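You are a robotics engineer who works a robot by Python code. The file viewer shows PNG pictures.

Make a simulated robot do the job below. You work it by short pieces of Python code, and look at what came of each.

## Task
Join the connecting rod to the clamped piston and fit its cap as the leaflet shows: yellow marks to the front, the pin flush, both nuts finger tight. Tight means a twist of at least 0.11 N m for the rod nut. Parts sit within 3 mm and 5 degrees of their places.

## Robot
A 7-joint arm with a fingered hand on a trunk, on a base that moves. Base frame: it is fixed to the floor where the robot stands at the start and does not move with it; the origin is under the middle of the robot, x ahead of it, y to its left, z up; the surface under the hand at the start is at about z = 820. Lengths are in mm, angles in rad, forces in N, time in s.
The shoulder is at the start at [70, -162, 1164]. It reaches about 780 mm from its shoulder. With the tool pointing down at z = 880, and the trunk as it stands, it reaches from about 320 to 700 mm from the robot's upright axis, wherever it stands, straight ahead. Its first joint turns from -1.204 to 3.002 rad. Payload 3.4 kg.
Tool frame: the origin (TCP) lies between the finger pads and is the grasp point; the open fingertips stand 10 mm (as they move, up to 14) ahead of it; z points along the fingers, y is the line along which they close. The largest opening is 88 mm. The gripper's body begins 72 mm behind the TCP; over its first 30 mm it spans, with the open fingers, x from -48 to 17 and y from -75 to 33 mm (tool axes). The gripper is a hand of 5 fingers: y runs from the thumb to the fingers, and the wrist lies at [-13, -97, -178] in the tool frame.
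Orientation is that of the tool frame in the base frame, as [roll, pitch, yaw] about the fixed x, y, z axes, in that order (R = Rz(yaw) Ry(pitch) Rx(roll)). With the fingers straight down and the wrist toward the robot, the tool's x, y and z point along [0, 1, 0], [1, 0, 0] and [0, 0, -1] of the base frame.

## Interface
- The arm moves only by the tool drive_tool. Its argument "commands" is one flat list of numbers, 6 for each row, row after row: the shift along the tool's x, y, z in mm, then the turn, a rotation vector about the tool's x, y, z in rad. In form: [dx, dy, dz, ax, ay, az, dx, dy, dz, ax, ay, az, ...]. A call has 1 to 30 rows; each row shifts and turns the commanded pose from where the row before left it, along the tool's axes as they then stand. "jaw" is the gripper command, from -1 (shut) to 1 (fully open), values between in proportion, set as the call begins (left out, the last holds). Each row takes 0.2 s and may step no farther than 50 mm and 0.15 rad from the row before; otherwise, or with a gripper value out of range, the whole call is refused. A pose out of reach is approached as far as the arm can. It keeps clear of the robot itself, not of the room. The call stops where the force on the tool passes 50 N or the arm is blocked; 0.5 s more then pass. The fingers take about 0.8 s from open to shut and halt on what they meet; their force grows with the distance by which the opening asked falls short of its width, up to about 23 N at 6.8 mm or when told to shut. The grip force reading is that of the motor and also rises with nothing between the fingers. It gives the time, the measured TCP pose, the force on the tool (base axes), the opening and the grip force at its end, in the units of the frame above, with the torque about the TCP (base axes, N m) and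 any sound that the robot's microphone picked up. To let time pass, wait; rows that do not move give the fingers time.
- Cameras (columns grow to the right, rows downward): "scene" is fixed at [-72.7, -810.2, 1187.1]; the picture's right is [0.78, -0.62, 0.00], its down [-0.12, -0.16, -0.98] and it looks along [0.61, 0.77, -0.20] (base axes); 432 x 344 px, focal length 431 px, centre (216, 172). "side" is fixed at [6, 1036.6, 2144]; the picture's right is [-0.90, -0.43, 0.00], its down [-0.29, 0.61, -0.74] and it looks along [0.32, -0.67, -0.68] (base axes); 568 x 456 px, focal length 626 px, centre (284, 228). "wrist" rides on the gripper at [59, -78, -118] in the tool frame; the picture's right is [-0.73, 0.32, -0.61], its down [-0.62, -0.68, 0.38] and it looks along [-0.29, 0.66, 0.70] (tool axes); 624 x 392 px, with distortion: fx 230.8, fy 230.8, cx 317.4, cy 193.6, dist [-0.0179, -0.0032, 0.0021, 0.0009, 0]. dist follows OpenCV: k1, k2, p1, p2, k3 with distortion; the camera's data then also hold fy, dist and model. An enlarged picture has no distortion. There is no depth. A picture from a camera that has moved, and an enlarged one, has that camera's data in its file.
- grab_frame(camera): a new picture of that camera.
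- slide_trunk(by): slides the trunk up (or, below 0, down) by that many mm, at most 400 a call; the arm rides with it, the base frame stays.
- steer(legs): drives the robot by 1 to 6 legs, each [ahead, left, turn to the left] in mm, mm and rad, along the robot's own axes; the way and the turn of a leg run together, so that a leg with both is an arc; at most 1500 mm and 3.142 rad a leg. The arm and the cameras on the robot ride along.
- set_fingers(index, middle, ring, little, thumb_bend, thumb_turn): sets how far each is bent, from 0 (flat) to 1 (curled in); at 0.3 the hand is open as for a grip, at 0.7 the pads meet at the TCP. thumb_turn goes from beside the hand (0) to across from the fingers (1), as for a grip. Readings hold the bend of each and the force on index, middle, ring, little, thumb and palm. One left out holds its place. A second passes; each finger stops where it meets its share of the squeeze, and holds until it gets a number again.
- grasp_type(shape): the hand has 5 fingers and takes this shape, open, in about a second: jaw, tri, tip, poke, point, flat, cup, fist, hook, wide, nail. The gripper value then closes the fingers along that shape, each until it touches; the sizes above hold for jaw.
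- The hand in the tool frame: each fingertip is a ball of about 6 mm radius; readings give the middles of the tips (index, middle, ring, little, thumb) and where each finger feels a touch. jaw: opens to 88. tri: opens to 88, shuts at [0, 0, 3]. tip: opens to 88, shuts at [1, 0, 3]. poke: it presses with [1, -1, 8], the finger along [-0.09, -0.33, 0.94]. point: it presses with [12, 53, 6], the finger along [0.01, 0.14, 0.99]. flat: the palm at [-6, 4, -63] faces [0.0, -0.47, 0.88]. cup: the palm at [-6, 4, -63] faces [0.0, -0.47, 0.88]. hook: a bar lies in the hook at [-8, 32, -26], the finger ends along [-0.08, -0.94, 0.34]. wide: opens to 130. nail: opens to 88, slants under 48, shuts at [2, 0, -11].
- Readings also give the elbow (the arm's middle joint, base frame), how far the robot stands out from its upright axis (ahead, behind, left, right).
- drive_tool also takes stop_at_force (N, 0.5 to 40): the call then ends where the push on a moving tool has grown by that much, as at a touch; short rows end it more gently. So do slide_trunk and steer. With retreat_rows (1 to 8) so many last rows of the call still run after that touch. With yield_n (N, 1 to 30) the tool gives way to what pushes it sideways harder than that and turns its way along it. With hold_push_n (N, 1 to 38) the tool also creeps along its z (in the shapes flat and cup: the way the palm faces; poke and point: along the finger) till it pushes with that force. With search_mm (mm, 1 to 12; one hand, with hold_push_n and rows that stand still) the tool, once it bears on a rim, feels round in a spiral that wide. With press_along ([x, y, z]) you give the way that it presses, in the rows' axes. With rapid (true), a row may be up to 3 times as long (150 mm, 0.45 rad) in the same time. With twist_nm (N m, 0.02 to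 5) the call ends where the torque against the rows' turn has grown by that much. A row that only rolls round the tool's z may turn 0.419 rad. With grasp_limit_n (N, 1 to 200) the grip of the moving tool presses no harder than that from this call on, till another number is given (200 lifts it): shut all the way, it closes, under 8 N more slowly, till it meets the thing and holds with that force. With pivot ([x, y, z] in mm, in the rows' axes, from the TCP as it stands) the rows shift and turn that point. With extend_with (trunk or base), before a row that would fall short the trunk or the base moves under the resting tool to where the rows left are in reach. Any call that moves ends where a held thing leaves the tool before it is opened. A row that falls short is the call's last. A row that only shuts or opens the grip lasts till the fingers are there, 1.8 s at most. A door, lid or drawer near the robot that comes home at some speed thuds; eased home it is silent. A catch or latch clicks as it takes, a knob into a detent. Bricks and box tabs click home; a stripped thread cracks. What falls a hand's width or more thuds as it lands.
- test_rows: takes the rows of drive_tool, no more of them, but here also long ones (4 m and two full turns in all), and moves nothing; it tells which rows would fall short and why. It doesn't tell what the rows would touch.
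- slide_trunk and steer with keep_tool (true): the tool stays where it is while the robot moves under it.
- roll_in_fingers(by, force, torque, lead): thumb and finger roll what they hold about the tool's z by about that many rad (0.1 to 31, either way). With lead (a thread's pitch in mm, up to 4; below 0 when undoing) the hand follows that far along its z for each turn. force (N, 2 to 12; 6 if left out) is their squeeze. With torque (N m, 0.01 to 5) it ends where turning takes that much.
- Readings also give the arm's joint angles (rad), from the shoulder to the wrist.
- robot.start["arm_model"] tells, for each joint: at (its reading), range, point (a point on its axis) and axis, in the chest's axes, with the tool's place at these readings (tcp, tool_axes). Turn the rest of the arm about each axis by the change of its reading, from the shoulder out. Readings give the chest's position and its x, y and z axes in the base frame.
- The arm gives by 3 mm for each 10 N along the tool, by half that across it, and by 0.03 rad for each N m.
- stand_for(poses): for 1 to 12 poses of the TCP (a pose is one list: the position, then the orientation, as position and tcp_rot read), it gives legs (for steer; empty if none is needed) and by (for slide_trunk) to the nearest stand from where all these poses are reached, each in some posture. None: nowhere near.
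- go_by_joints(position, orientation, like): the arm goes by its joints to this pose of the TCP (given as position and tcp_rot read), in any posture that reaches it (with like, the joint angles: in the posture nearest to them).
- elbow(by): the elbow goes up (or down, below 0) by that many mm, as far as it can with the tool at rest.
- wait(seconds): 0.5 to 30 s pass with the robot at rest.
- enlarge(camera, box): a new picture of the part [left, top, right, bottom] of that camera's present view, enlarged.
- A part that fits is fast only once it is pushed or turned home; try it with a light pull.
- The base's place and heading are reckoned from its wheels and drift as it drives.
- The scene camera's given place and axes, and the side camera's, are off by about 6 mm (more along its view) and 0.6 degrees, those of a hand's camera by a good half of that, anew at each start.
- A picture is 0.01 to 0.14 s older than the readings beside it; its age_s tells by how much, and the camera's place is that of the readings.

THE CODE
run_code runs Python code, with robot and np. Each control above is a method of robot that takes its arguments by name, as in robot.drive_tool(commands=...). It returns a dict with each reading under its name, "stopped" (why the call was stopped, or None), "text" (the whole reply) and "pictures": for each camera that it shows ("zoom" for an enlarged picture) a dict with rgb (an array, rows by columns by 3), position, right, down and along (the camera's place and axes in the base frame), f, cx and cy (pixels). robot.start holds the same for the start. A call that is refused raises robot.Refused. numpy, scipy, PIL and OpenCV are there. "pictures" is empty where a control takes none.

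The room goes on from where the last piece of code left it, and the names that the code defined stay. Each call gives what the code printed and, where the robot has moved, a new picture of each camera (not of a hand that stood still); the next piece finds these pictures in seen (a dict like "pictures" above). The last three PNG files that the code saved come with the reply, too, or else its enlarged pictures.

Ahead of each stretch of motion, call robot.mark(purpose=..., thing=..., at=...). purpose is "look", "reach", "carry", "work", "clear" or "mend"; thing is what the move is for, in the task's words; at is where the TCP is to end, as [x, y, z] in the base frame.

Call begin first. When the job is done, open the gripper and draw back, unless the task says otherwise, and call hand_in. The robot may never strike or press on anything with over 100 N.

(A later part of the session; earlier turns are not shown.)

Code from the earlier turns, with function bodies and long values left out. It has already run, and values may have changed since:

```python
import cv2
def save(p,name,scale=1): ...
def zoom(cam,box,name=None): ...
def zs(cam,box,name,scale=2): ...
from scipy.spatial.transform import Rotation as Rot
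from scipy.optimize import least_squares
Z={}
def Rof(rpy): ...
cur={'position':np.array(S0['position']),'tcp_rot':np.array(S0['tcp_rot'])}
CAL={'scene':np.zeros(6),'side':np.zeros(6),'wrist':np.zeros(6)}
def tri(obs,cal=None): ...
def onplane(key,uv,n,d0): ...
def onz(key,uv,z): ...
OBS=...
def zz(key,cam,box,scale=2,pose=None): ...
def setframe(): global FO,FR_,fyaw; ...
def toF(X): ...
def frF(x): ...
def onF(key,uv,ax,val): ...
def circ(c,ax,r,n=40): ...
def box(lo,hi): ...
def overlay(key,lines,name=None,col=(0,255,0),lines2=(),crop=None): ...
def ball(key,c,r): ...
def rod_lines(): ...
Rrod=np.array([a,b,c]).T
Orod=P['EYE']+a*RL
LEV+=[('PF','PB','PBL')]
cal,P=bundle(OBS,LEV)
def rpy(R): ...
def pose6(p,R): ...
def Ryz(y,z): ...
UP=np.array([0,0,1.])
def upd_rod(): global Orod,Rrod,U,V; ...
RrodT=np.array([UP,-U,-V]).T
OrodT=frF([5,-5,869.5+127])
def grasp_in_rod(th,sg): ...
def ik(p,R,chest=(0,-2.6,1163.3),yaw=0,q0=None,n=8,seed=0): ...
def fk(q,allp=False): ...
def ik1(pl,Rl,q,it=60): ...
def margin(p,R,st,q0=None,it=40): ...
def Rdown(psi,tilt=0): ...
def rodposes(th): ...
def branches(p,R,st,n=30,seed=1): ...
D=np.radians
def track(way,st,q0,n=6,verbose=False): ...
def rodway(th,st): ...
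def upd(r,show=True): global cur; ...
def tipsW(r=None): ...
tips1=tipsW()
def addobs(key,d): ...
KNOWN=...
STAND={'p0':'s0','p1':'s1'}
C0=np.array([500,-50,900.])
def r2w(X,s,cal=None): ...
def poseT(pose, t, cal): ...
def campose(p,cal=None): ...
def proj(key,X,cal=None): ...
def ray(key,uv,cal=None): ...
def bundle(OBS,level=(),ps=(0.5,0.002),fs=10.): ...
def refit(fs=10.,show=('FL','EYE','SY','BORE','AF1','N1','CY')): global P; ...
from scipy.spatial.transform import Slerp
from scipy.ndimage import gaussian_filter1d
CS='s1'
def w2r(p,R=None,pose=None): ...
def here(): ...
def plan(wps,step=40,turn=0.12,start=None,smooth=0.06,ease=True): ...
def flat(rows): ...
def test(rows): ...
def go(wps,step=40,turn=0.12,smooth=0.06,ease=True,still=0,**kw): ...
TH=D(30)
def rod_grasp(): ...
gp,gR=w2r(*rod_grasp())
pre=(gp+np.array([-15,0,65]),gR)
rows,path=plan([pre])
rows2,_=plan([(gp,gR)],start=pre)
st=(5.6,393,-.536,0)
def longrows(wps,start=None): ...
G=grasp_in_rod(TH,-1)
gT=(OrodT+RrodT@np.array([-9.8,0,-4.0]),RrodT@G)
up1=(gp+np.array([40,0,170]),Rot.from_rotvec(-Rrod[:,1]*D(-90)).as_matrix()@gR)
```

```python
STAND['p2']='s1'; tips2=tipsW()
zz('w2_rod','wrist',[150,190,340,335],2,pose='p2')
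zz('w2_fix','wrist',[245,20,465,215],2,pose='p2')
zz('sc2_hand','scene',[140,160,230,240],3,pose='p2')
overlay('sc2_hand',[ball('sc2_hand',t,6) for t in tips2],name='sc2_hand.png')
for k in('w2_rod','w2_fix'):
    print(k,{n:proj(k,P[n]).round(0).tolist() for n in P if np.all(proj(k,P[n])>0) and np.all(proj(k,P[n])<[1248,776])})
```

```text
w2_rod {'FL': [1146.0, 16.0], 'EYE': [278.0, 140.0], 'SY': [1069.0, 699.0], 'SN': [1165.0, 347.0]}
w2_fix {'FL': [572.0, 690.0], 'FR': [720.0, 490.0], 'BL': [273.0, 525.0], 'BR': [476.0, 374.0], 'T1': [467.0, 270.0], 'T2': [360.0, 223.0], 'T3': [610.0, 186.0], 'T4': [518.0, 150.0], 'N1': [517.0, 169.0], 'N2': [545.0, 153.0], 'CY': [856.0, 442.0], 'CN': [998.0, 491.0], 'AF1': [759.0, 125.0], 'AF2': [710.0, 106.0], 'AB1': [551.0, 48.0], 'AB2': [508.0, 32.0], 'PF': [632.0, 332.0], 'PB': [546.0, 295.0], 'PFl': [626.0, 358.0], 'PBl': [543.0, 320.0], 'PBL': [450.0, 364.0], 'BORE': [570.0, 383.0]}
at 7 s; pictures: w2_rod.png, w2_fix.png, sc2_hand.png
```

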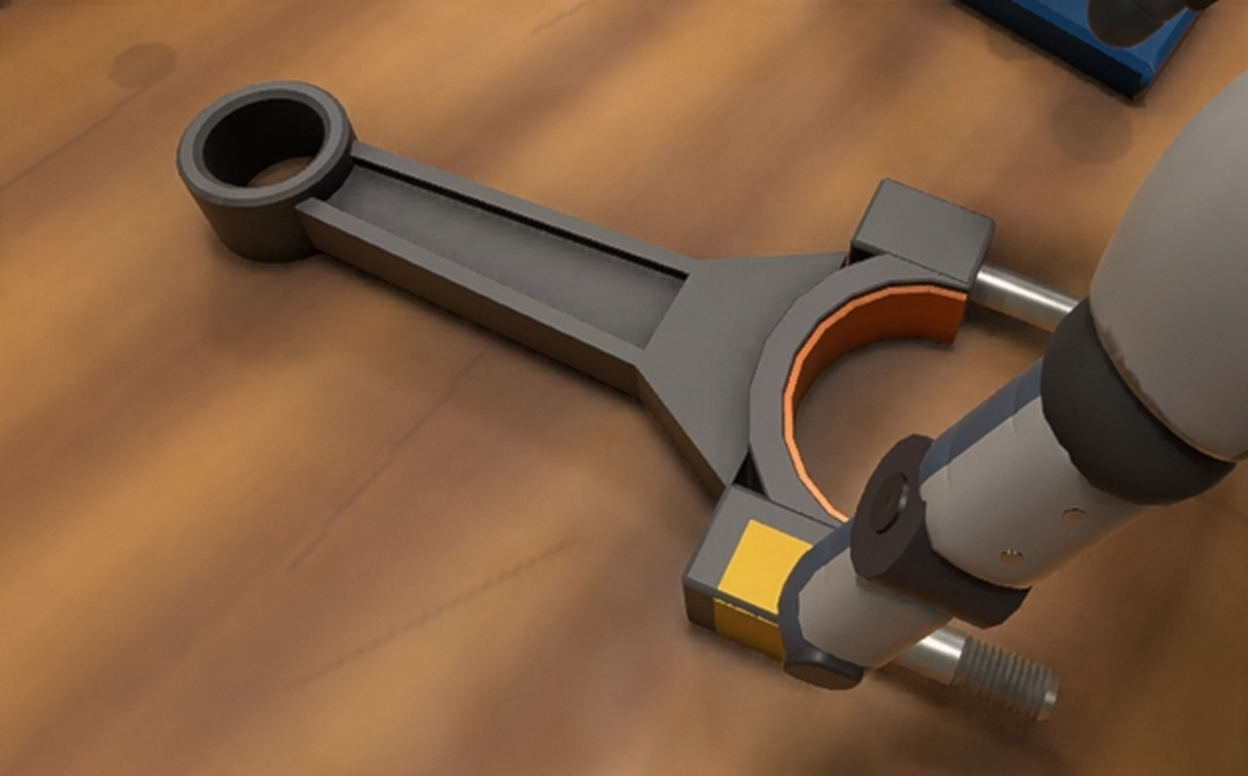

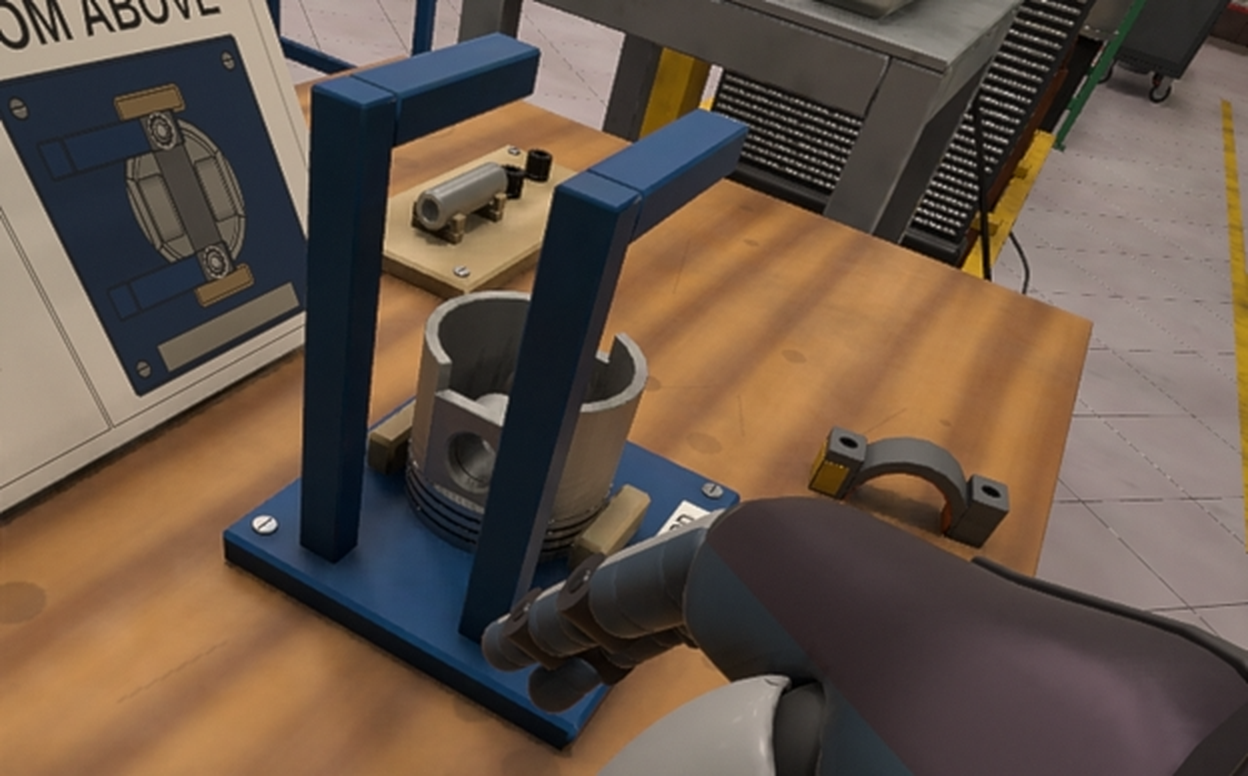

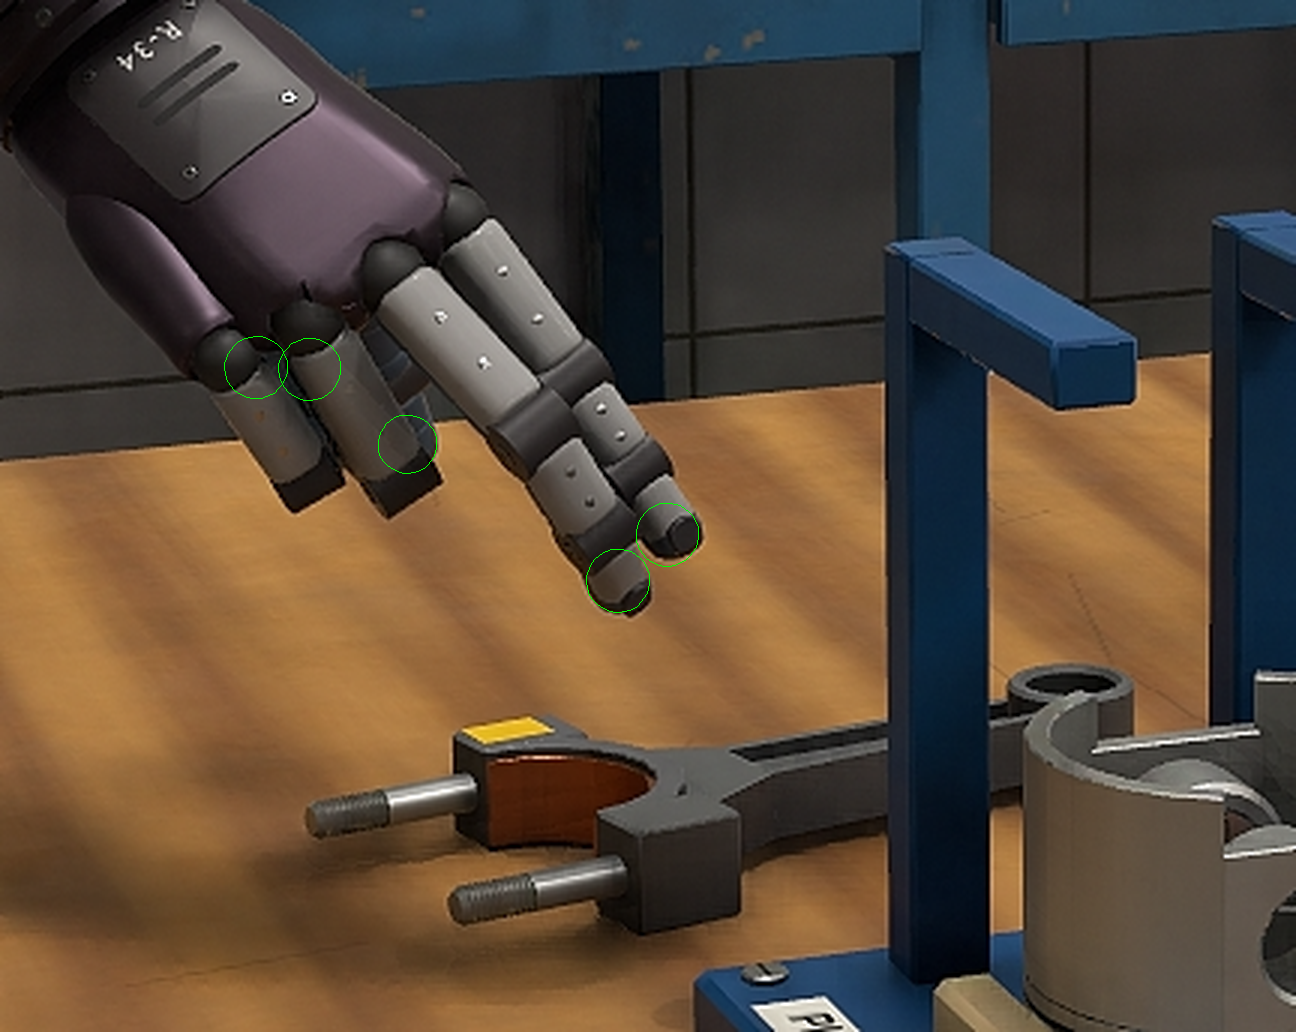

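```python
addobs('w2_rod',{'EYE':(264,139),'SY':(1048,696)})
addobs('w2_fix',{'BL':(264,524),'FR':(712,489),'T1':(461,271),'T4':(513,150),'N2':(540,154),'CY':(848,441),'CN':(990,491),'AF1':(747,125),'AF2':(699,107),'AB1':(540,49),'AB2':(499,33),'PF':(623,333)})
KNOWN+=[('sc2_hand',(670,530),tips2[0],.8),('sc2_hand',(620,581),tips2[1],.8)]
refit(0.01)
for k,uv,W,s in KNOWN:
    C,d=ray(k,uv); Rw,tw=poseT(Z[k]['pose'],Z[k]['tcp'][0],CAL); W=Rw@W+tw; print(k,((W-C)-d*((W-C)@d)).round(1))
def rod_lines():
    L=[]
    for s in(1,-1):
        L+=box((-22,s*32-8,-10),(0,s*32+8,10))
        L+=[circ((a,s*32,0),(1,0,0),4) for a in(0,20,37)]
    L+=[circ((-127,0,c),(0,0,1),r) for c in(-10,10) for r in(10,14)]
    return L
upd_rod()
overlay('w2_rod',[l@Rrod.T+Orod for l in rod_lines()])
print(w2r(*rod_grasp(),pose='p2')[0],w2r(*rod_grasp())[0])
```

```text
rms 0.48720586804071325 max 1.9390579689824567
[535.056 -94.724   0.   ] [-17.977 -18.014]
scene [-1.7  3.7  4.4] [6.9 3.2 1.5]
side [ 1.4 -1.8  0.6] [ 1.5  1.  -0. ]
wrist [ -1.7   0.6 -10.7] [-3.   5.1  3.9]
p0 [ 0.   0.  -0.2] [ 0.1 -0.3  0.2]
p1 [ 0.4 -0.   0.3] [-0.6  0.1 -0.5]
p2 [-0.3  0.  -0. ] [-0.2  0.3 -0.7]
s1 [1.  1.2 0. ] [-0.   0.  -0.1]
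f [ 0.  0. -0.] [-0. -0.  0.]
FL [500.3 -10.8 836.4] [-59.   69.  836.4] 0.28
EYE [649.   83.1 842.5] [ 53.4 204.3 842.5] 0.36
SY [489.7 131.2 832. ] [-112.9  200.9  832. ] 0.33
BORE [ 528.2 -133.4  868.7] [  5.4 -38.9 868.7] 0.02
AF1 [ 496.7 -101.   972.1] [-34.5 -17.8 972.1] 0.41
N1 [ 596.5 -397.7  847.2] [ 152.  -269.1  847.2] 0.7
CY [ 400.1 -197.9  842.9] [ -96.5 -139.8  842.9] 0.31
sc_hand [ 0.6 -0.7  0.4]
sc_hand [ 0. -0. -0.]
sc_hand [-0.1  0.1 -0.4]
sc_hand [-0.6  0.7 -0.7]
sc_hand [-0.8  0.8  1. ]
sd_hand [ 0.6  0.2 -0.1]
sd_hand [-0.  -0.3  0.4]
wr_tips [-0.   0.1 -0.1]
wr_tips [0.5 0.7 0.1]
wr_tips [-0.3 -0.1 -0.3]
wr_tips [1.6 0.3 0.3]
sc1_hand [ 0.1 -0.1 -0.3]
sc1_hand [-1.   0.4 -0.3]
sd1_hand [-0.8 -0.3  0.1]
sd1_hand [ 0.4  0.5 -0.4]
sd1_hand [ 0.1  0.5 -0.5]
w1_tray [-0.8 -0.7  0.1]
w1_tray [-0.   0.6 -0.6]
sc2_hand [-0.5  0.2 -0.3]
sc2_hand [-0.2  0.3  0.7]
[532.092  93.488 836.019] [531.722  93.487 835.969]
at 7 s; pictures: o_w2_rod.png
```

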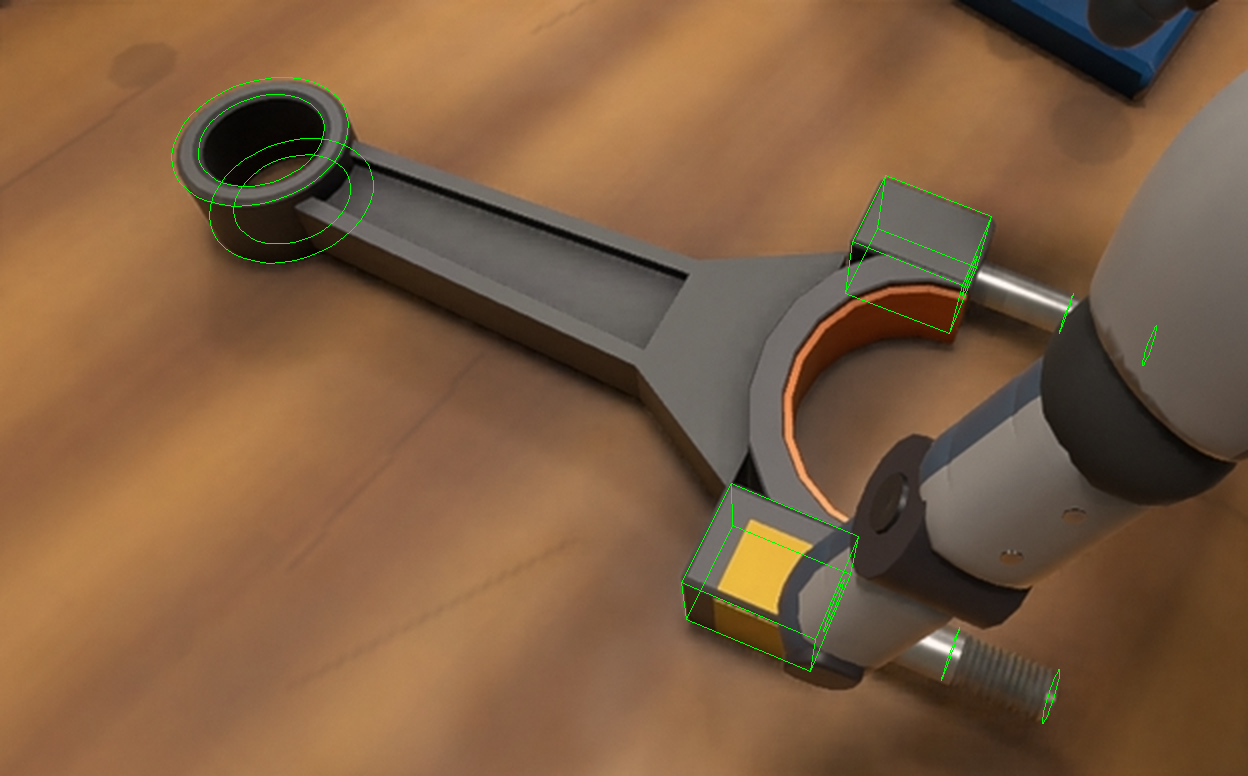

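```python
gp,gR=w2r(*rod_grasp(),pose='p2')
r=go([(gp+np.array([-2,0,30]),gR),(gp+UP*5,gR)],step=18,smooth=0.12)
print(cur['finger forces'])
STAND['p3']='s1'; tips3=tipsW()
zz('w3_rod','wrist',[130,130,400,345],2,pose='p3')
overlay('w3_rod',[l@Rrod.T+Orod for l in rod_lines()],name='w3_rod.png')
zz('sc3','scene',[155,190,215,240],3,pose='p3')
```

```text
{'stopped': None, 'clock': 8.7, 'position': [531.3, 94.8, 840.4], 'tcp_rot': [3.14, -0.523, -0.099], 'force': [-0.4, -0.9, 0.6], 'wrist_torque': [0.02, -0.02, -0.02], 'gripper_width': 86.4, 'finger_force': 0.1}
err [-0.8  1.3 -0.6] [-2.  1. -1.] q [1.553, -0.012, -2.241, 1.297, -2.206, 1.281, -0.182]
[0.1, 0.0, 0.0, 0.1, 0.0, 0.0]
at 9 s; pictures: scene, wrist, side, w3_rod.png, sc3.png
```

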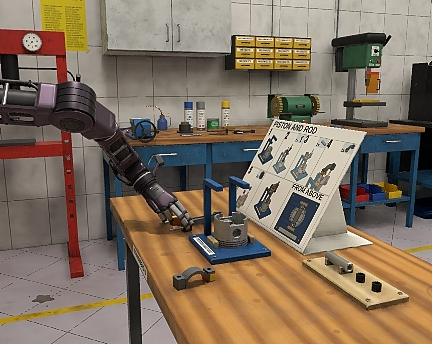

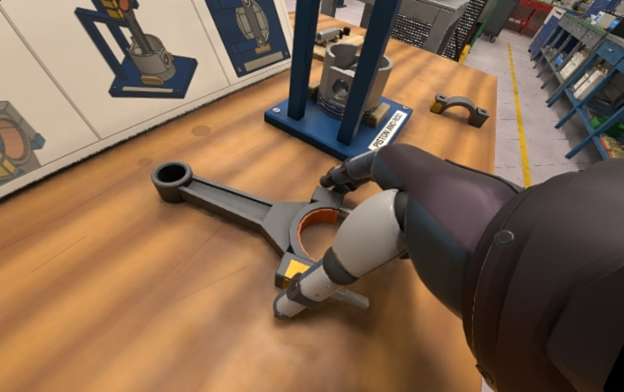

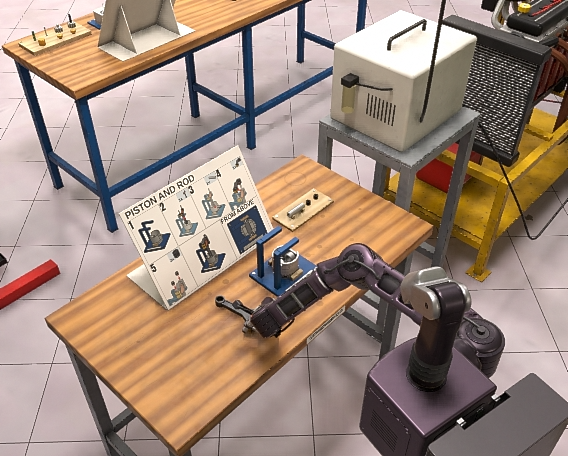

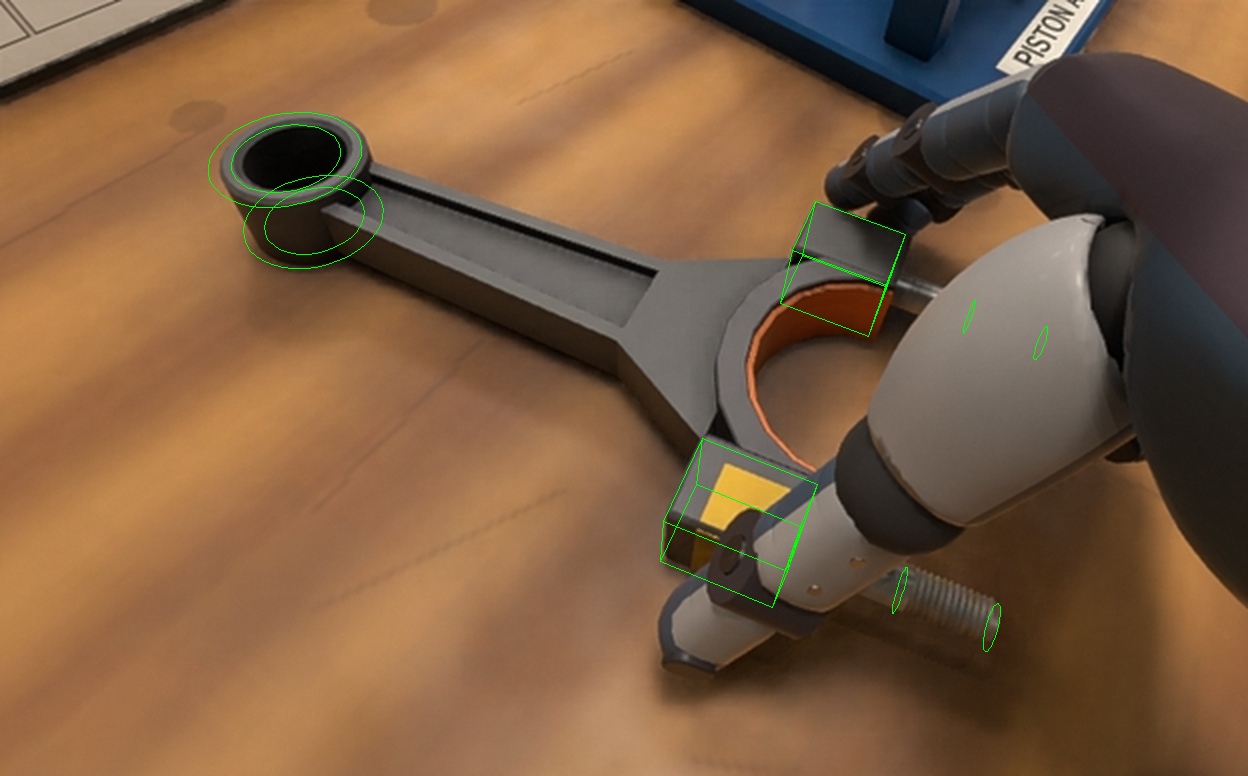

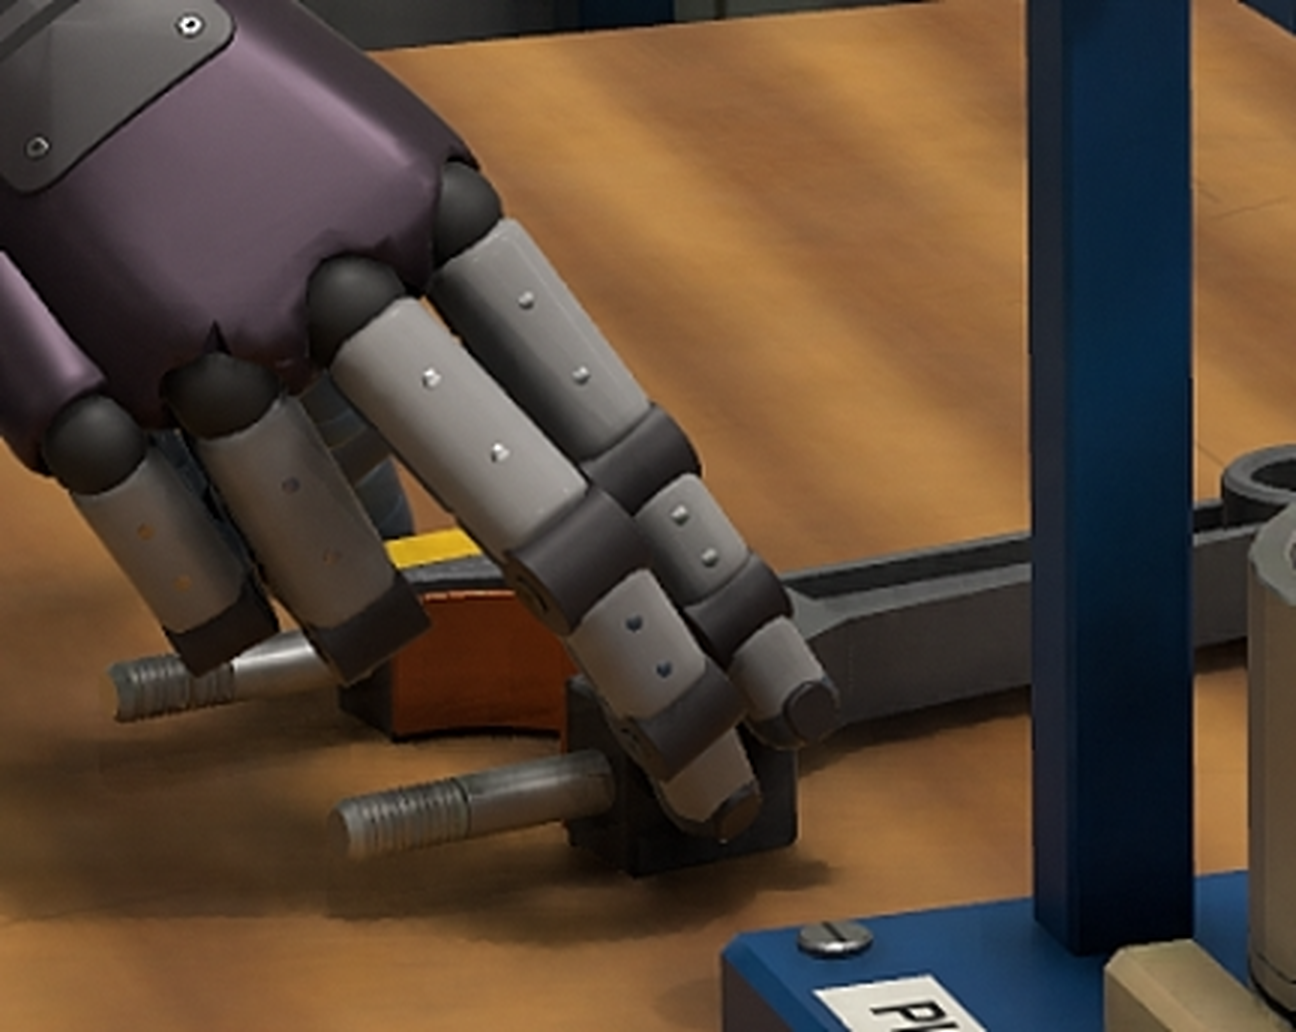

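```python
tgt=gp+np.array([-1.0,0,0])
r=go([(tgt,gR)],step=10,ease=False)
r=upd(robot.drive_tool(commands=[0]*6*2,jaw=-1)); print(r['text'])
STAND['p4']='s1'
zz('w4_rod','wrist',[130,130,400,345],2,pose='p4')
overlay('w4_rod',[l@Rrod.T+Orod for l in rod_lines()],name='w4_rod.png')
zz('sc4','scene',[155,190,215,240],3,pose='p4')
```

```text
{'stopped': None, 'clock': 9.3, 'position': [530.3, 93.2, 835.5], 'tcp_rot': [-3.136, -0.525, -0.098], 'force': [0.2, -0.6, 1.1], 'wrist_torque': [0.0, 0.04, 0.02], 'gripper_width': 86.4, 'finger_force': 0.0}
err [-0.8 -0.3 -0.5] [ 4. -2.  4.] q [1.545, -0.01, -2.244, 1.292, -2.213, 1.271, -0.178]
{'stopped': None, 'clock': 10.5, 'position': [531.1, 94.2, 834.2], 'tcp_rot': [-3.135, -0.523, -0.1], 'force': [0.5, 0.7, 0.3], 'wrist_torque': [0.06, 0.03, -0.05], 'gripper_width': 73.7, 'finger_force': 23.0}
clock: 10.5
position: [531.1, 94.2, 834.2]
tcp_rot: [-3.135, -0.523, -0.1]
force: [0.5, 0.7, 0.3]
mean force: [0.16, -0.33, 0.16]
wrist_torque: [0.06, 0.03, -0.05]
gripper_width: 73.7
finger_force: 23.0
shape: tri
bend: [0.36, 0.36, 0.97, 0.98, 0.39, 0.98]
finger forces: [14.0, 10.8, 0.0, 0.0, 25.8, 0.0]
fingertips: [[6.5, 43.9, 3.0], [-6.8, 44.1, 2.6], [-20.8, -6.0, -47.3], [-30.0, -7.0, -53.6], [0.3, -42.9, 2.9]]
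touch: [[7.5, 40.9, -0.2], [-7.1, 41.6, 2.5], -, -, [1.1, -38.9, -7.1]]
joint angles: [1.543, -0.01, -2.244, 1.288, -2.213, 1.267, -0.182]
elbow: [263.7, 84.8, 1136.3]
joints allow a turn about the tool's z of: [6.283, -0.873]
trunk travel left (down, up): [-650.0, 290.0]
robot x, y, heading: [8.2, 389.5, -0.532]
stands out: [640.0, 261.0, 261.0, 261.0]
chest position: [6.6, 393.7, 1163.9]
chest axes: [[0.8597, -0.5108, -0.0012], [0.5108, 0.8597, 0.0005], [0.0008, -0.001, 1.0]]
at 10 s; pictures: scene, wrist, side, w4_rod.png, sc4.png
```

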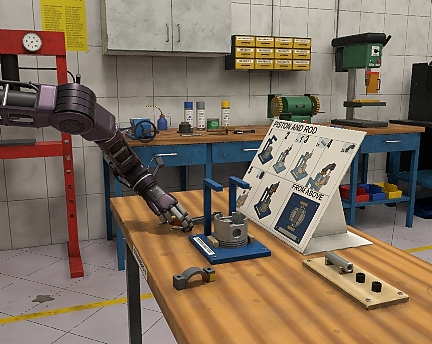

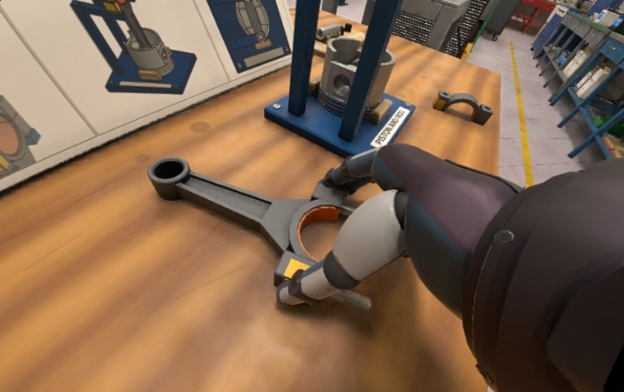

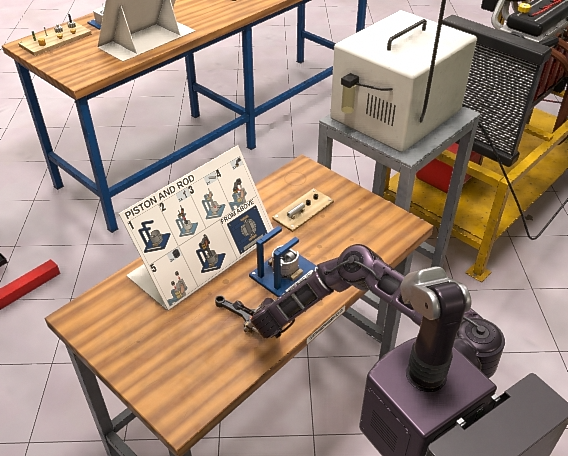

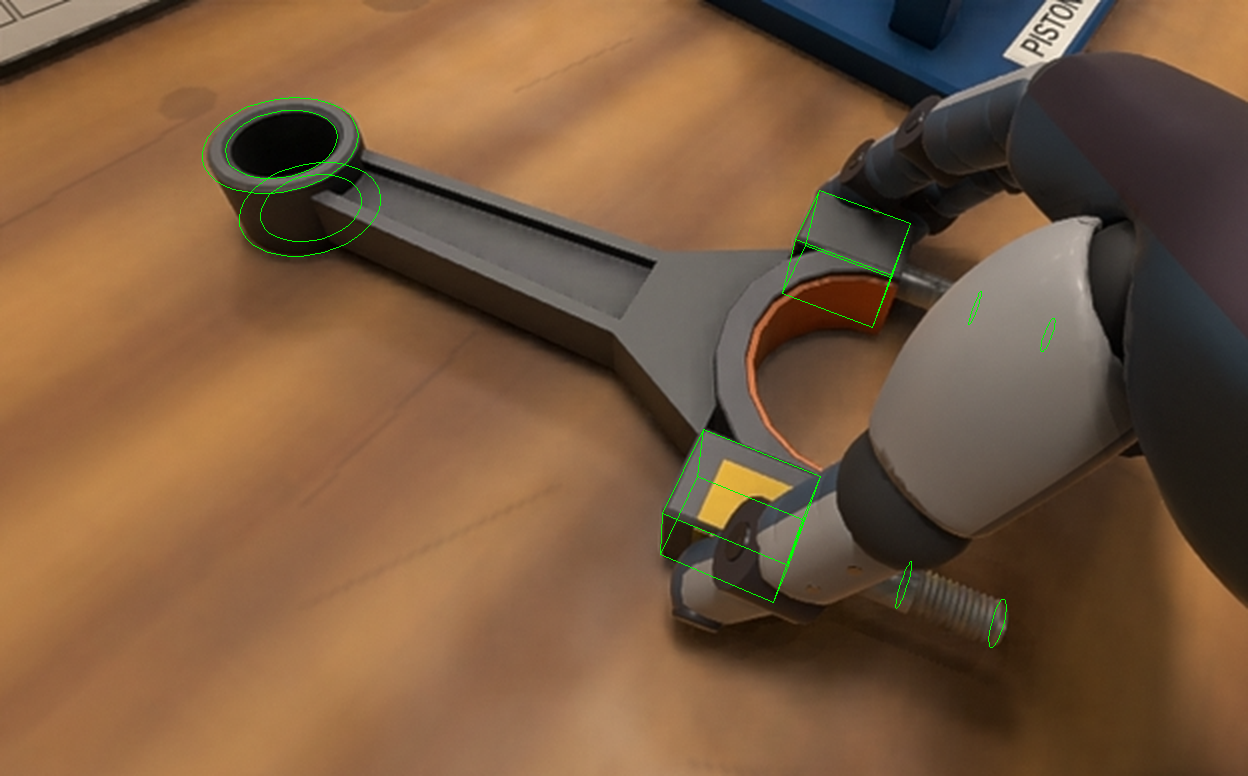

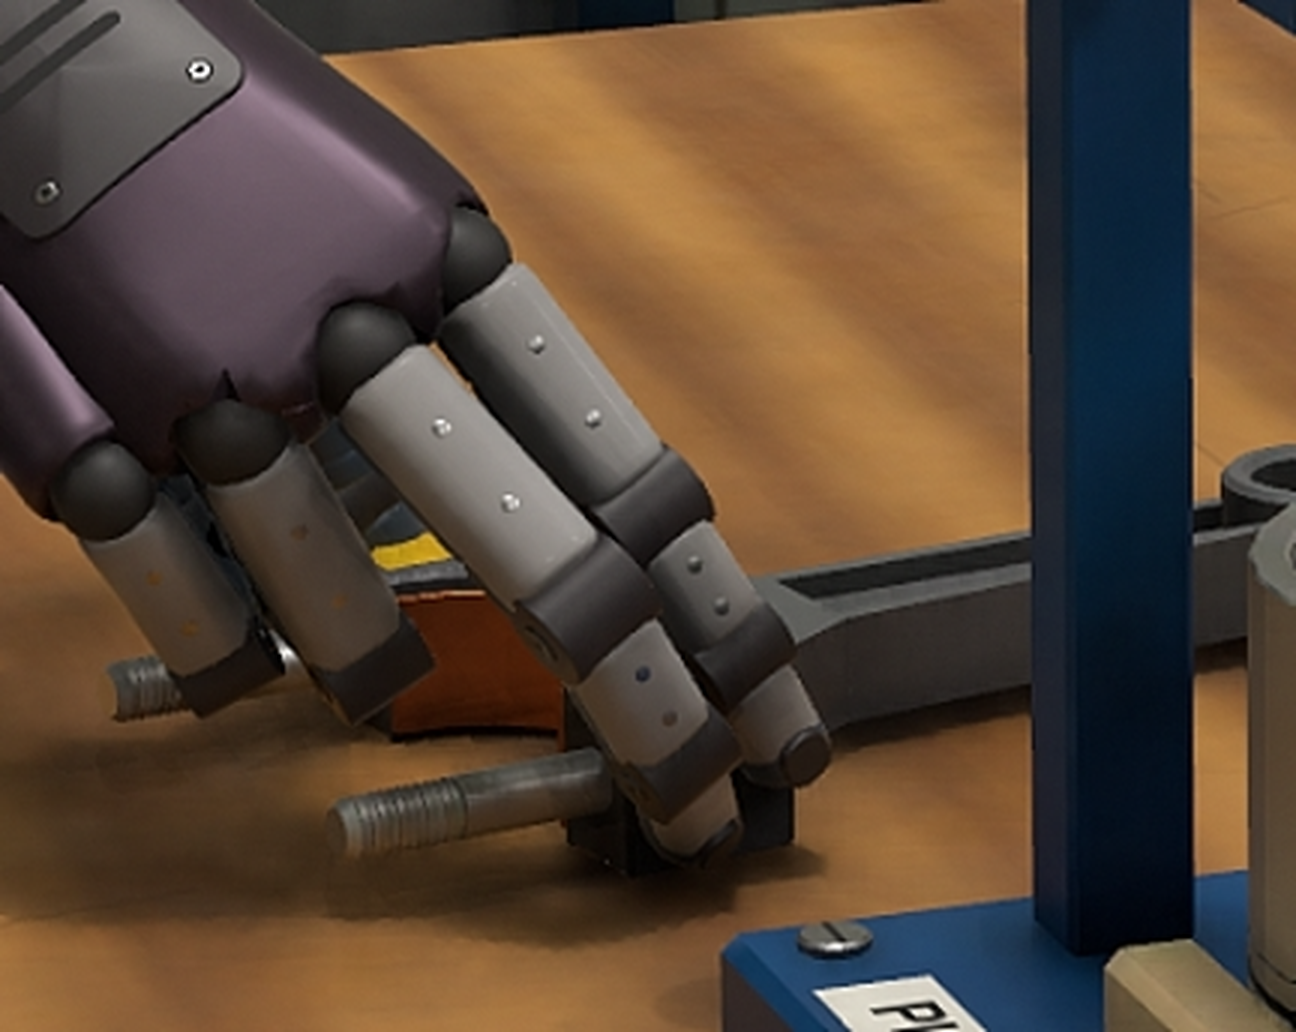

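```python
def rot(ax,ang): 
    ax=np.array(ax,float); return Rot.from_rotvec(ax/np.linalg.norm(ax)*ang).as_matrix()
def slerp(Ra,Rb,s): return Rot.from_rotvec(Rot.from_matrix(Rb@Ra.T).as_rotvec()*s).as_matrix()@Ra
def hereW(pose=None):
    p,R=here(); e=CAL.get(CS,np.zeros(6)); Rw=Rot.from_rotvec(e[3:]).as_matrix(); tw=C0-Rw@C0+e[:3]
    if pose is not None and pose in CAL: Rw,tw=poseT(pose,p,CAL)
    return Rw@p+tw,Rw@R
p4,R4=hereW()
Hrod=(R4.T@(Orod+Rrod[:,0]*0.7-p4),R4.T@Rrod); print(Hrod)
robot.mark(purpose='carry',thing='connecting rod',at=[float(x) for x in w2r(gT[0])])
p,R=here()
r=go([(p+np.array([2,0,40]),rot(Rrod[:,1],D(11))@R)],step=12,still=2)
print(r['text'])
STAND['p5']='s1'
zz('w5_rod','wrist',[130,130,400,345],2,pose='p5')
def rodnow(pose=None):
    p,R=hereW(pose); return p+R@Hrod[0],R@Hrod[1]
O_,R_=rodnow()
overlay('w5_rod',[l@R_.T+O_ for l in rod_lines()],name='w5_rod.png')
zz('sc5','scene',[155,175,235,240],3,pose='p5')
overlay('sc5',[l@R_.T+O_ for l in rod_lines()],name='sc5.png')
```

```text
(array([-9.614,  0.633, -2.971]), array([[-0.866, -0.   , -0.499],
       [-0.003, -1.   ,  0.006],
       [-0.499,  0.006,  0.866]]))
{'stopped': None, 'clock': 12.2, 'position': [532.5, 93.2, 873.8], 'tcp_rot': [-3.133, -0.331, -0.099], 'force': [0.8, -0.6, -5.7], 'wrist_torque': [0.02, 0.05, 0.04], 'gripper_width': 73.6, 'finger_force': 22.9}
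err [-0.6 -1.  -0.4] [ 2. -0.  2.] q [1.625, -0.026, -2.166, 1.206, -1.974, 1.342, -0.492]
clock: 12.2
position: [532.5, 93.2, 873.8]
tcp_rot: [-3.133, -0.331, -0.099]
force: [0.8, -0.6, -5.7]
mean force: [0.56, -0.33, -3.87]
wrist_torque: [0.02, 0.05, 0.04]
gripper_width: 73.6
finger_force: 22.9
shape: tri
bend: [0.36, 0.36, 1.0, 1.0, 0.4, 0.98]
finger forces: [13.3, 10.3, 0.1, 0.1, 23.7, 0.1]
fingertips: [[6.7, 43.3, 2.8], [-8.0, 43.8, 3.0], [-22.2, -3.8, -54.5], [-31.1, -4.1, -58.8], [-0.3, -42.5, 3.4]]
touch: [[6.6, 39.8, 0.3], [-8.2, 40.2, 2.9], -, -, [0.0, -40.2, -5.5]]
joint angles: [1.625, -0.026, -2.166, 1.206, -1.974, 1.342, -0.492]
elbow: [264.9, 89.0, 1164.9]
joints allow a turn about the tool's z of: [0.698, -1.396]
trunk travel left (down, up): [-650.0, 290.0]
robot x, y, heading: [8.2, 389.5, -0.532]
stands out: [641.0, 261.0, 261.0, 261.0]
chest position: [7.2, 393.0, 1163.6]
chest axes: [[0.8597, -0.5108, -0.0019], [0.5108, 0.8597, 0.0006], [0.0013, -0.0015, 1.0]]
at 12 s; pictures: scene, wrist, side, w5_rod.png, sc5.png
```

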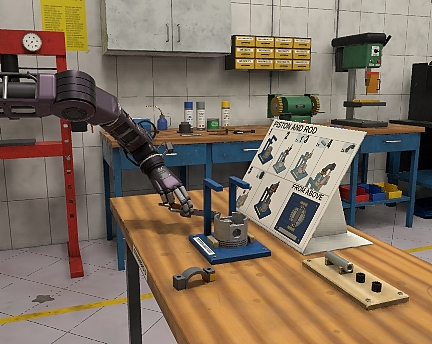

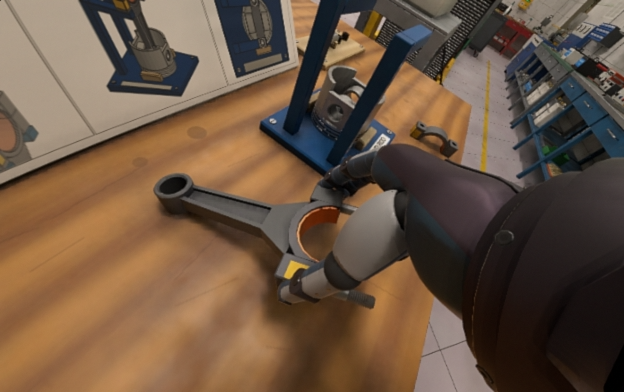

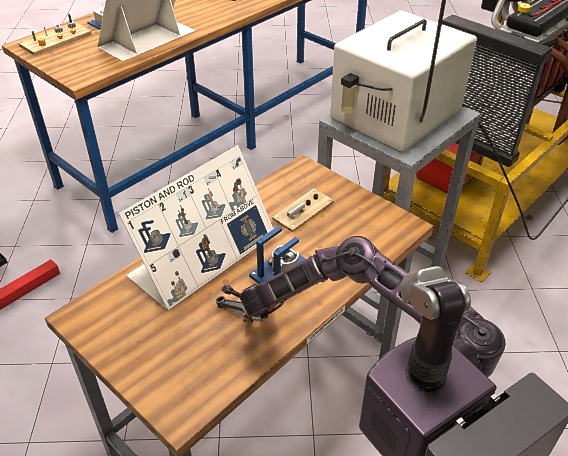

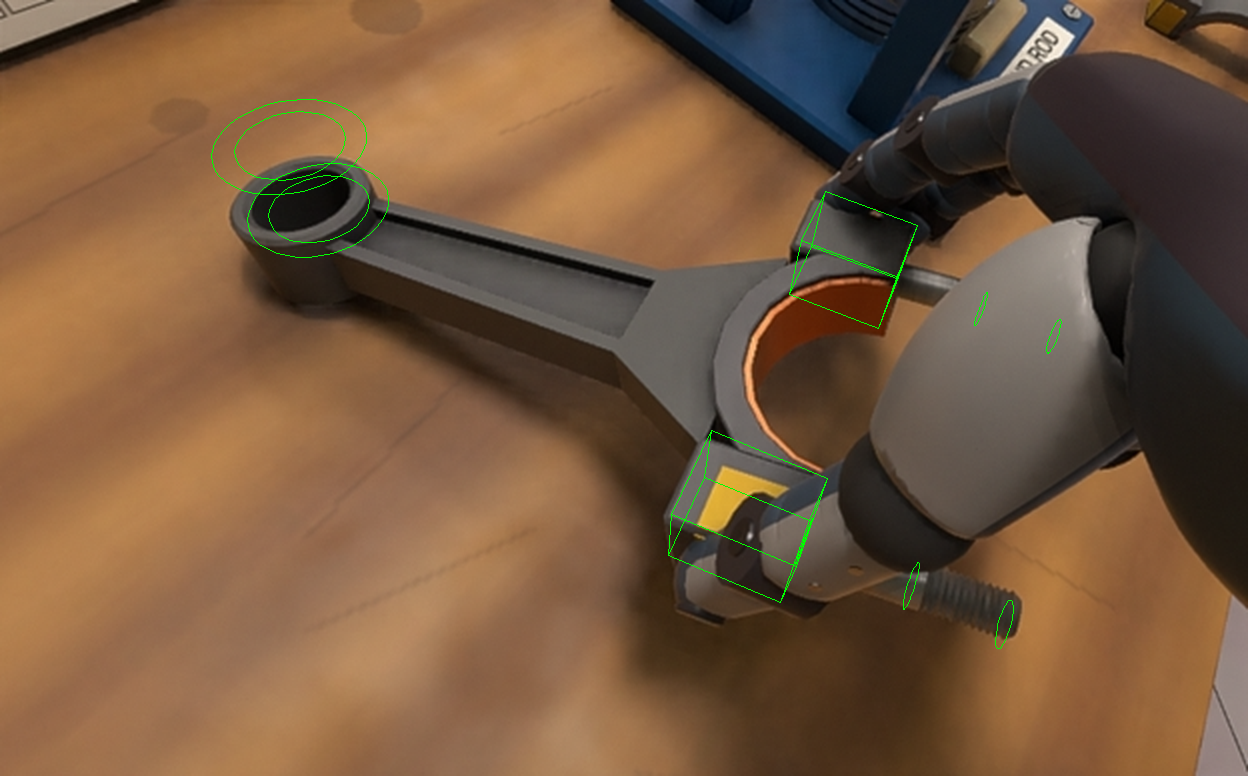

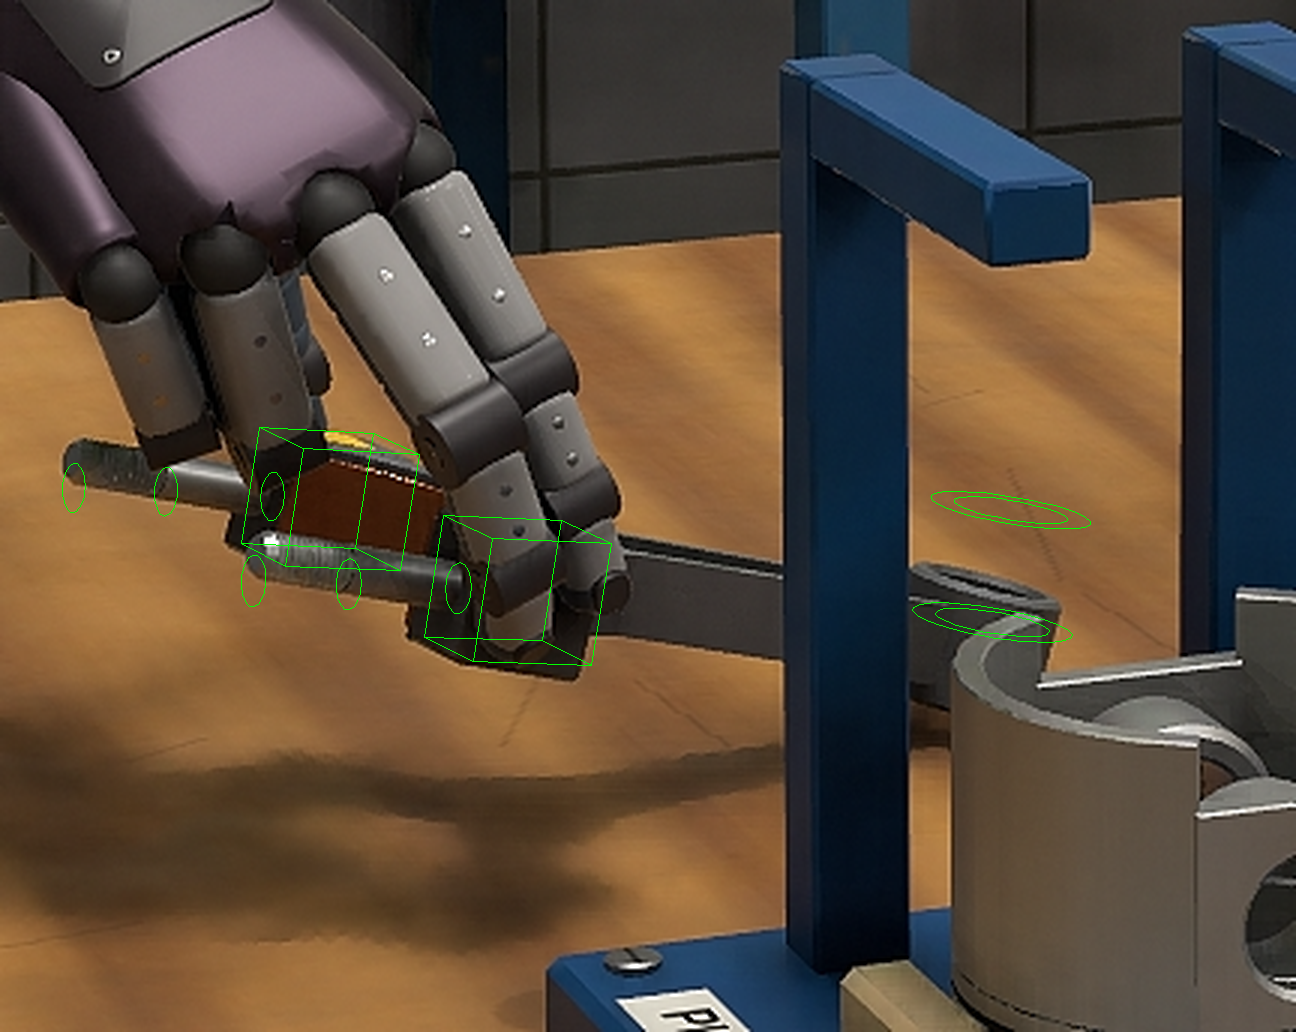

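```python
RF={'eye':np.array([-127,0,-10.2]),'sy':np.array([37,32,0.]),'sn':np.array([37,-32,0.])}
for n,o in {'r1':{'w2_rod':(689,276),'w1_rod':(749,371),'sd_rod':(543,382)},'r2':{'w2_rod':(642,348),'w1_rod':(668,338),'sd_rod':(501,431)},
  'y1':{'w2_rod':(752,520),'w1_rod':(480,368),'sd_rod':(573,548)},'y2':{'w2_rod':(719,591),'w1_rod':(409,343),'sd_rod':(541,588)},
  'k1':{'w2_rod':(296,207),'w1_rod':(777,156),'sd_rod':(226,299)},'k2':{'w2_rod':(640,367),'w1_rod':(643,331),'sd_rod':(497,445)},
  'k3':{'w2_rod':(699,261),'w1_rod':(765,378),'sd_rod':(554,373)}}.items():
    X,e=tri(o); RF[n]=(X-Orod)@Rrod; print(n,RF[n].round(1),e.round(2))
def fitpose(obs,O0,R0_,F,w=None):
    def res(x):
        R=Rot.from_rotvec(x[3:]/1000).as_matrix()@R0_; r=[]
        for k,d in obs.items():
            for n,uv in d.items():
                X=O0+x[:3]+R@(F[n] if isinstance(n,str) else np.array(n)); C,dd=ray(k,uv); r+=list(np.cross(X-C,dd)*(w or {}).get(k,1))
        return np.r_[r,x[:3]*0.01,x[3:]*0.0005]
    s=least_squares(res,np.zeros(6)); print('fit rms mm',np.sqrt(np.mean(s.fun**2)*3/2).round(2),s.x.round(1))
    return O0+s.x[:3],Rot.from_rotvec(s.x[3:]/1000).as_matrix()@R0_
O_,R_=fitpose({'w5_rod':{'eye':(301,200),'sy':(1012,614),'r1':(653,283),'r2':(618,339),'y1':(722,466),'y2':(698,529),'k2':(614,355),'k3':(662,270)},'sc5':{'sy':(68,461),'sn':(252,553)}},*rodnow(),RF,w={'sc5':.5})
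p,R=hereW(); Hrod=(R.T@(O_-p),R.T@R_); print(Hrod, 'elev',np.degrees(np.arcsin(R_[2,0])),'theta',np.degrees(np.arctan2(-Hrod[1][2,0],-Hrod[1][0,0])))
print('contact',O_+R_@np.array([-140.5,0,9.5]))
for nm,uv in {'lf_bl':(216,444),'lf_tl':(85,191),'lf_tr':(396,13)}.items(): pass
print(toF(onz('w1_fix',(965,434),822)),toF(onz('w1_fix',(293,0),822)))
```

```text
r1 [-47.3  -7.7  -6.3] [0.57 0.2  0.48]
r2 [-47.8   7.4  -6.1] [0.44 0.27 0.21]
y1 [-16.6  28.2 -11.5] [0.21 0.29 0.14]
y2 [-16.6  39.4 -11. ] [0.34 0.3  0.29]
k1 [-115.     7.9   -6.9] [0.15 0.04 0.14]
k2 [-46.1  11.2  -7.1] [0.4  0.32 0.25]
k3 [-46.9 -10.9  -6.5] [0.42 0.21 0.35]
fit rms mm 0.33 [  0.4   0.6   0.3  13.1 115.5  16.6]
(array([-9.242, -0.028, -3.13 ]), array([[-0.802, -0.015, -0.597],
       [ 0.013, -1.   ,  0.008],
       [-0.597, -0.001,  0.803]])) elev 17.659874544481223 theta 36.632156973224355
contact [654.334  84.943 822.088]
[138.645 -99.577 822.   ] [137.818 194.76  822.   ]
at 12 s; pictures: none, as the robot has not moved
```

```python
def rodR(phi,psi):
    h=np.array([np.cos(psi),np.sin(psi),0]); a=-np.cos(phi)*h+np.sin(phi)*UP; c=-(np.cos(phi)*UP+np.sin(phi)*h)
    return np.array([a,np.cross(c,a),c]).T
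def tcp_for(O,R,H=None):
    H=H or Hrod; Rt=R@H[1].T; return O-Rt@H[0],Rt
TIPC=np.array([-140.5,0,9.5])
def stand_pose(phi,psi,c):
    R=rodR(D(phi),D(psi)); return tcp_for(np.array(c)-R@TIPC,R)
st=(7.2,393,-.536,0); qc=np.array(cur['joint angles'])
psiT=np.degrees(fyaw)+90
for seq in ([(30,3,(654,85,822)),(42,15,(650,86,822)),(54,28,(635,90,822)),(65,42,(615,95,822)),(80,60,(590,90,880)),(90,psiT,(560,20,985)),(90,psiT,(540,-100,990))],
            [(30,8,(654,85,822)),(42,25,(645,95,822)),(54,40,(625,105,822)),(65,52,(600,110,822)),(80,65,(575,100,880)),(90,psiT,(560,20,985)),(90,psiT,(540,-100,990))]):
    way=[w2r(*stand_pose(*s)) for s in seq]
    print([w[0].round(0).tolist() for w in way])
    track([here()]+way,st,qc,verbose=True); test(longrows(way))
```

```text
[[546.0, 78.0, 898.0], [563.0, 62.0, 919.0], [575.0, 57.0, 935.0], [581.0, 64.0, 946.0], [584.0, 80.0, 1011.0], [563.0, 31.0, 1116.0], [543.0, -89.0, 1121.0]]
0.13 [ 1.69 -0.11 -2.27  0.95 -1.69  1.29 -0.96] [ 277.  114. 1181.]
0.07 [ 1.6  -0.22 -2.21  0.54 -1.66  1.35 -1.54] [ 287.  147. 1156.]
-0.13 [ 1.63 -0.23 -2.18  0.56 -1.71  1.39 -1.83] [ 288.  148. 1165.]
-0.2 [ 1.64 -0.26 -2.22  0.56 -1.75  1.38 -2.07] [ 290.  160. 1167.]
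-0.82 [ 1.51 -0.4  -1.97  0.03 -2.12  1.27 -2.79] [ 295.  206. 1135.]
-1.61 [ 1.62 -0.4  -1.74  0.03 -1.88  1.02 -3.  ] [ 296.  207. 1172.]
-2.53 [ 1.66 -0.4  -1.72  0.03 -1.77  1.05 -3.  ] [ 295.  208. 1184.]
7 rows: would fall short: row 3, 4, 5 (row 3: joint 6 at its end (1 is at the shoulder); short by 13.0 mm and 0.192 rad; another posture of the arm reaches the last pose; with extend_with the robot looks for a place from which the rows are in reach)
fingertips at the last pose, as now bent (base frame): [[584.0, -100.0, 1117.0], [582.0, -108.0, 1129.0], [548.0, -57.0, 1174.0], [547.0, -59.0, 1183.0], [502.0, -77.0, 1121.0]]
[[547.0, 69.0, 898.0], [563.0, 56.0, 919.0], [573.0, 61.0, 935.0], [572.0, 74.0, 946.0], [570.0, 89.0, 1011.0], [563.0, 31.0, 1116.0], [543.0, -89.0, 1121.0]]
0.16 [ 1.69 -0.06 -2.24  1.01 -1.76  1.24 -1.01] [ 271.   99. 1183.]
0.16 [ 1.66 -0.11 -2.18  0.77 -1.73  1.25 -1.56] [ 278.  115. 1173.]
0.13 [ 1.62 -0.21 -2.14  0.58 -1.78  1.28 -1.98] [ 287.  144. 1163.]
0.11 [ 1.65 -0.24 -2.17  0.65 -1.85  1.3  -2.14] [ 289.  154. 1169.]
0.06 [ 1.82 -0.28 -2.26  0.84 -1.84  1.35 -2.3 ] [ 286.  165. 1219.]
0.07 [ 2.04 -0.15 -2.29  0.97 -1.84  1.3  -2.53] [ 260.  137. 1282.]
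0.13 [ 1.98  0.1  -2.23  0.95 -1.99  1.18 -2.68] [ 232.   66. 1271.]
7 rows: every row is in reach
fingertips at the last pose, as now bent (base frame): [[584.0, -100.0, 1117.0], [582.0, -108.0, 1129.0], [548.0, -57.0, 1174.0], [547.0, -59.0, 1184.0], [502.0, -77.0, 1121.0]]
at 12 s; pictures: scene, wrist, side
```

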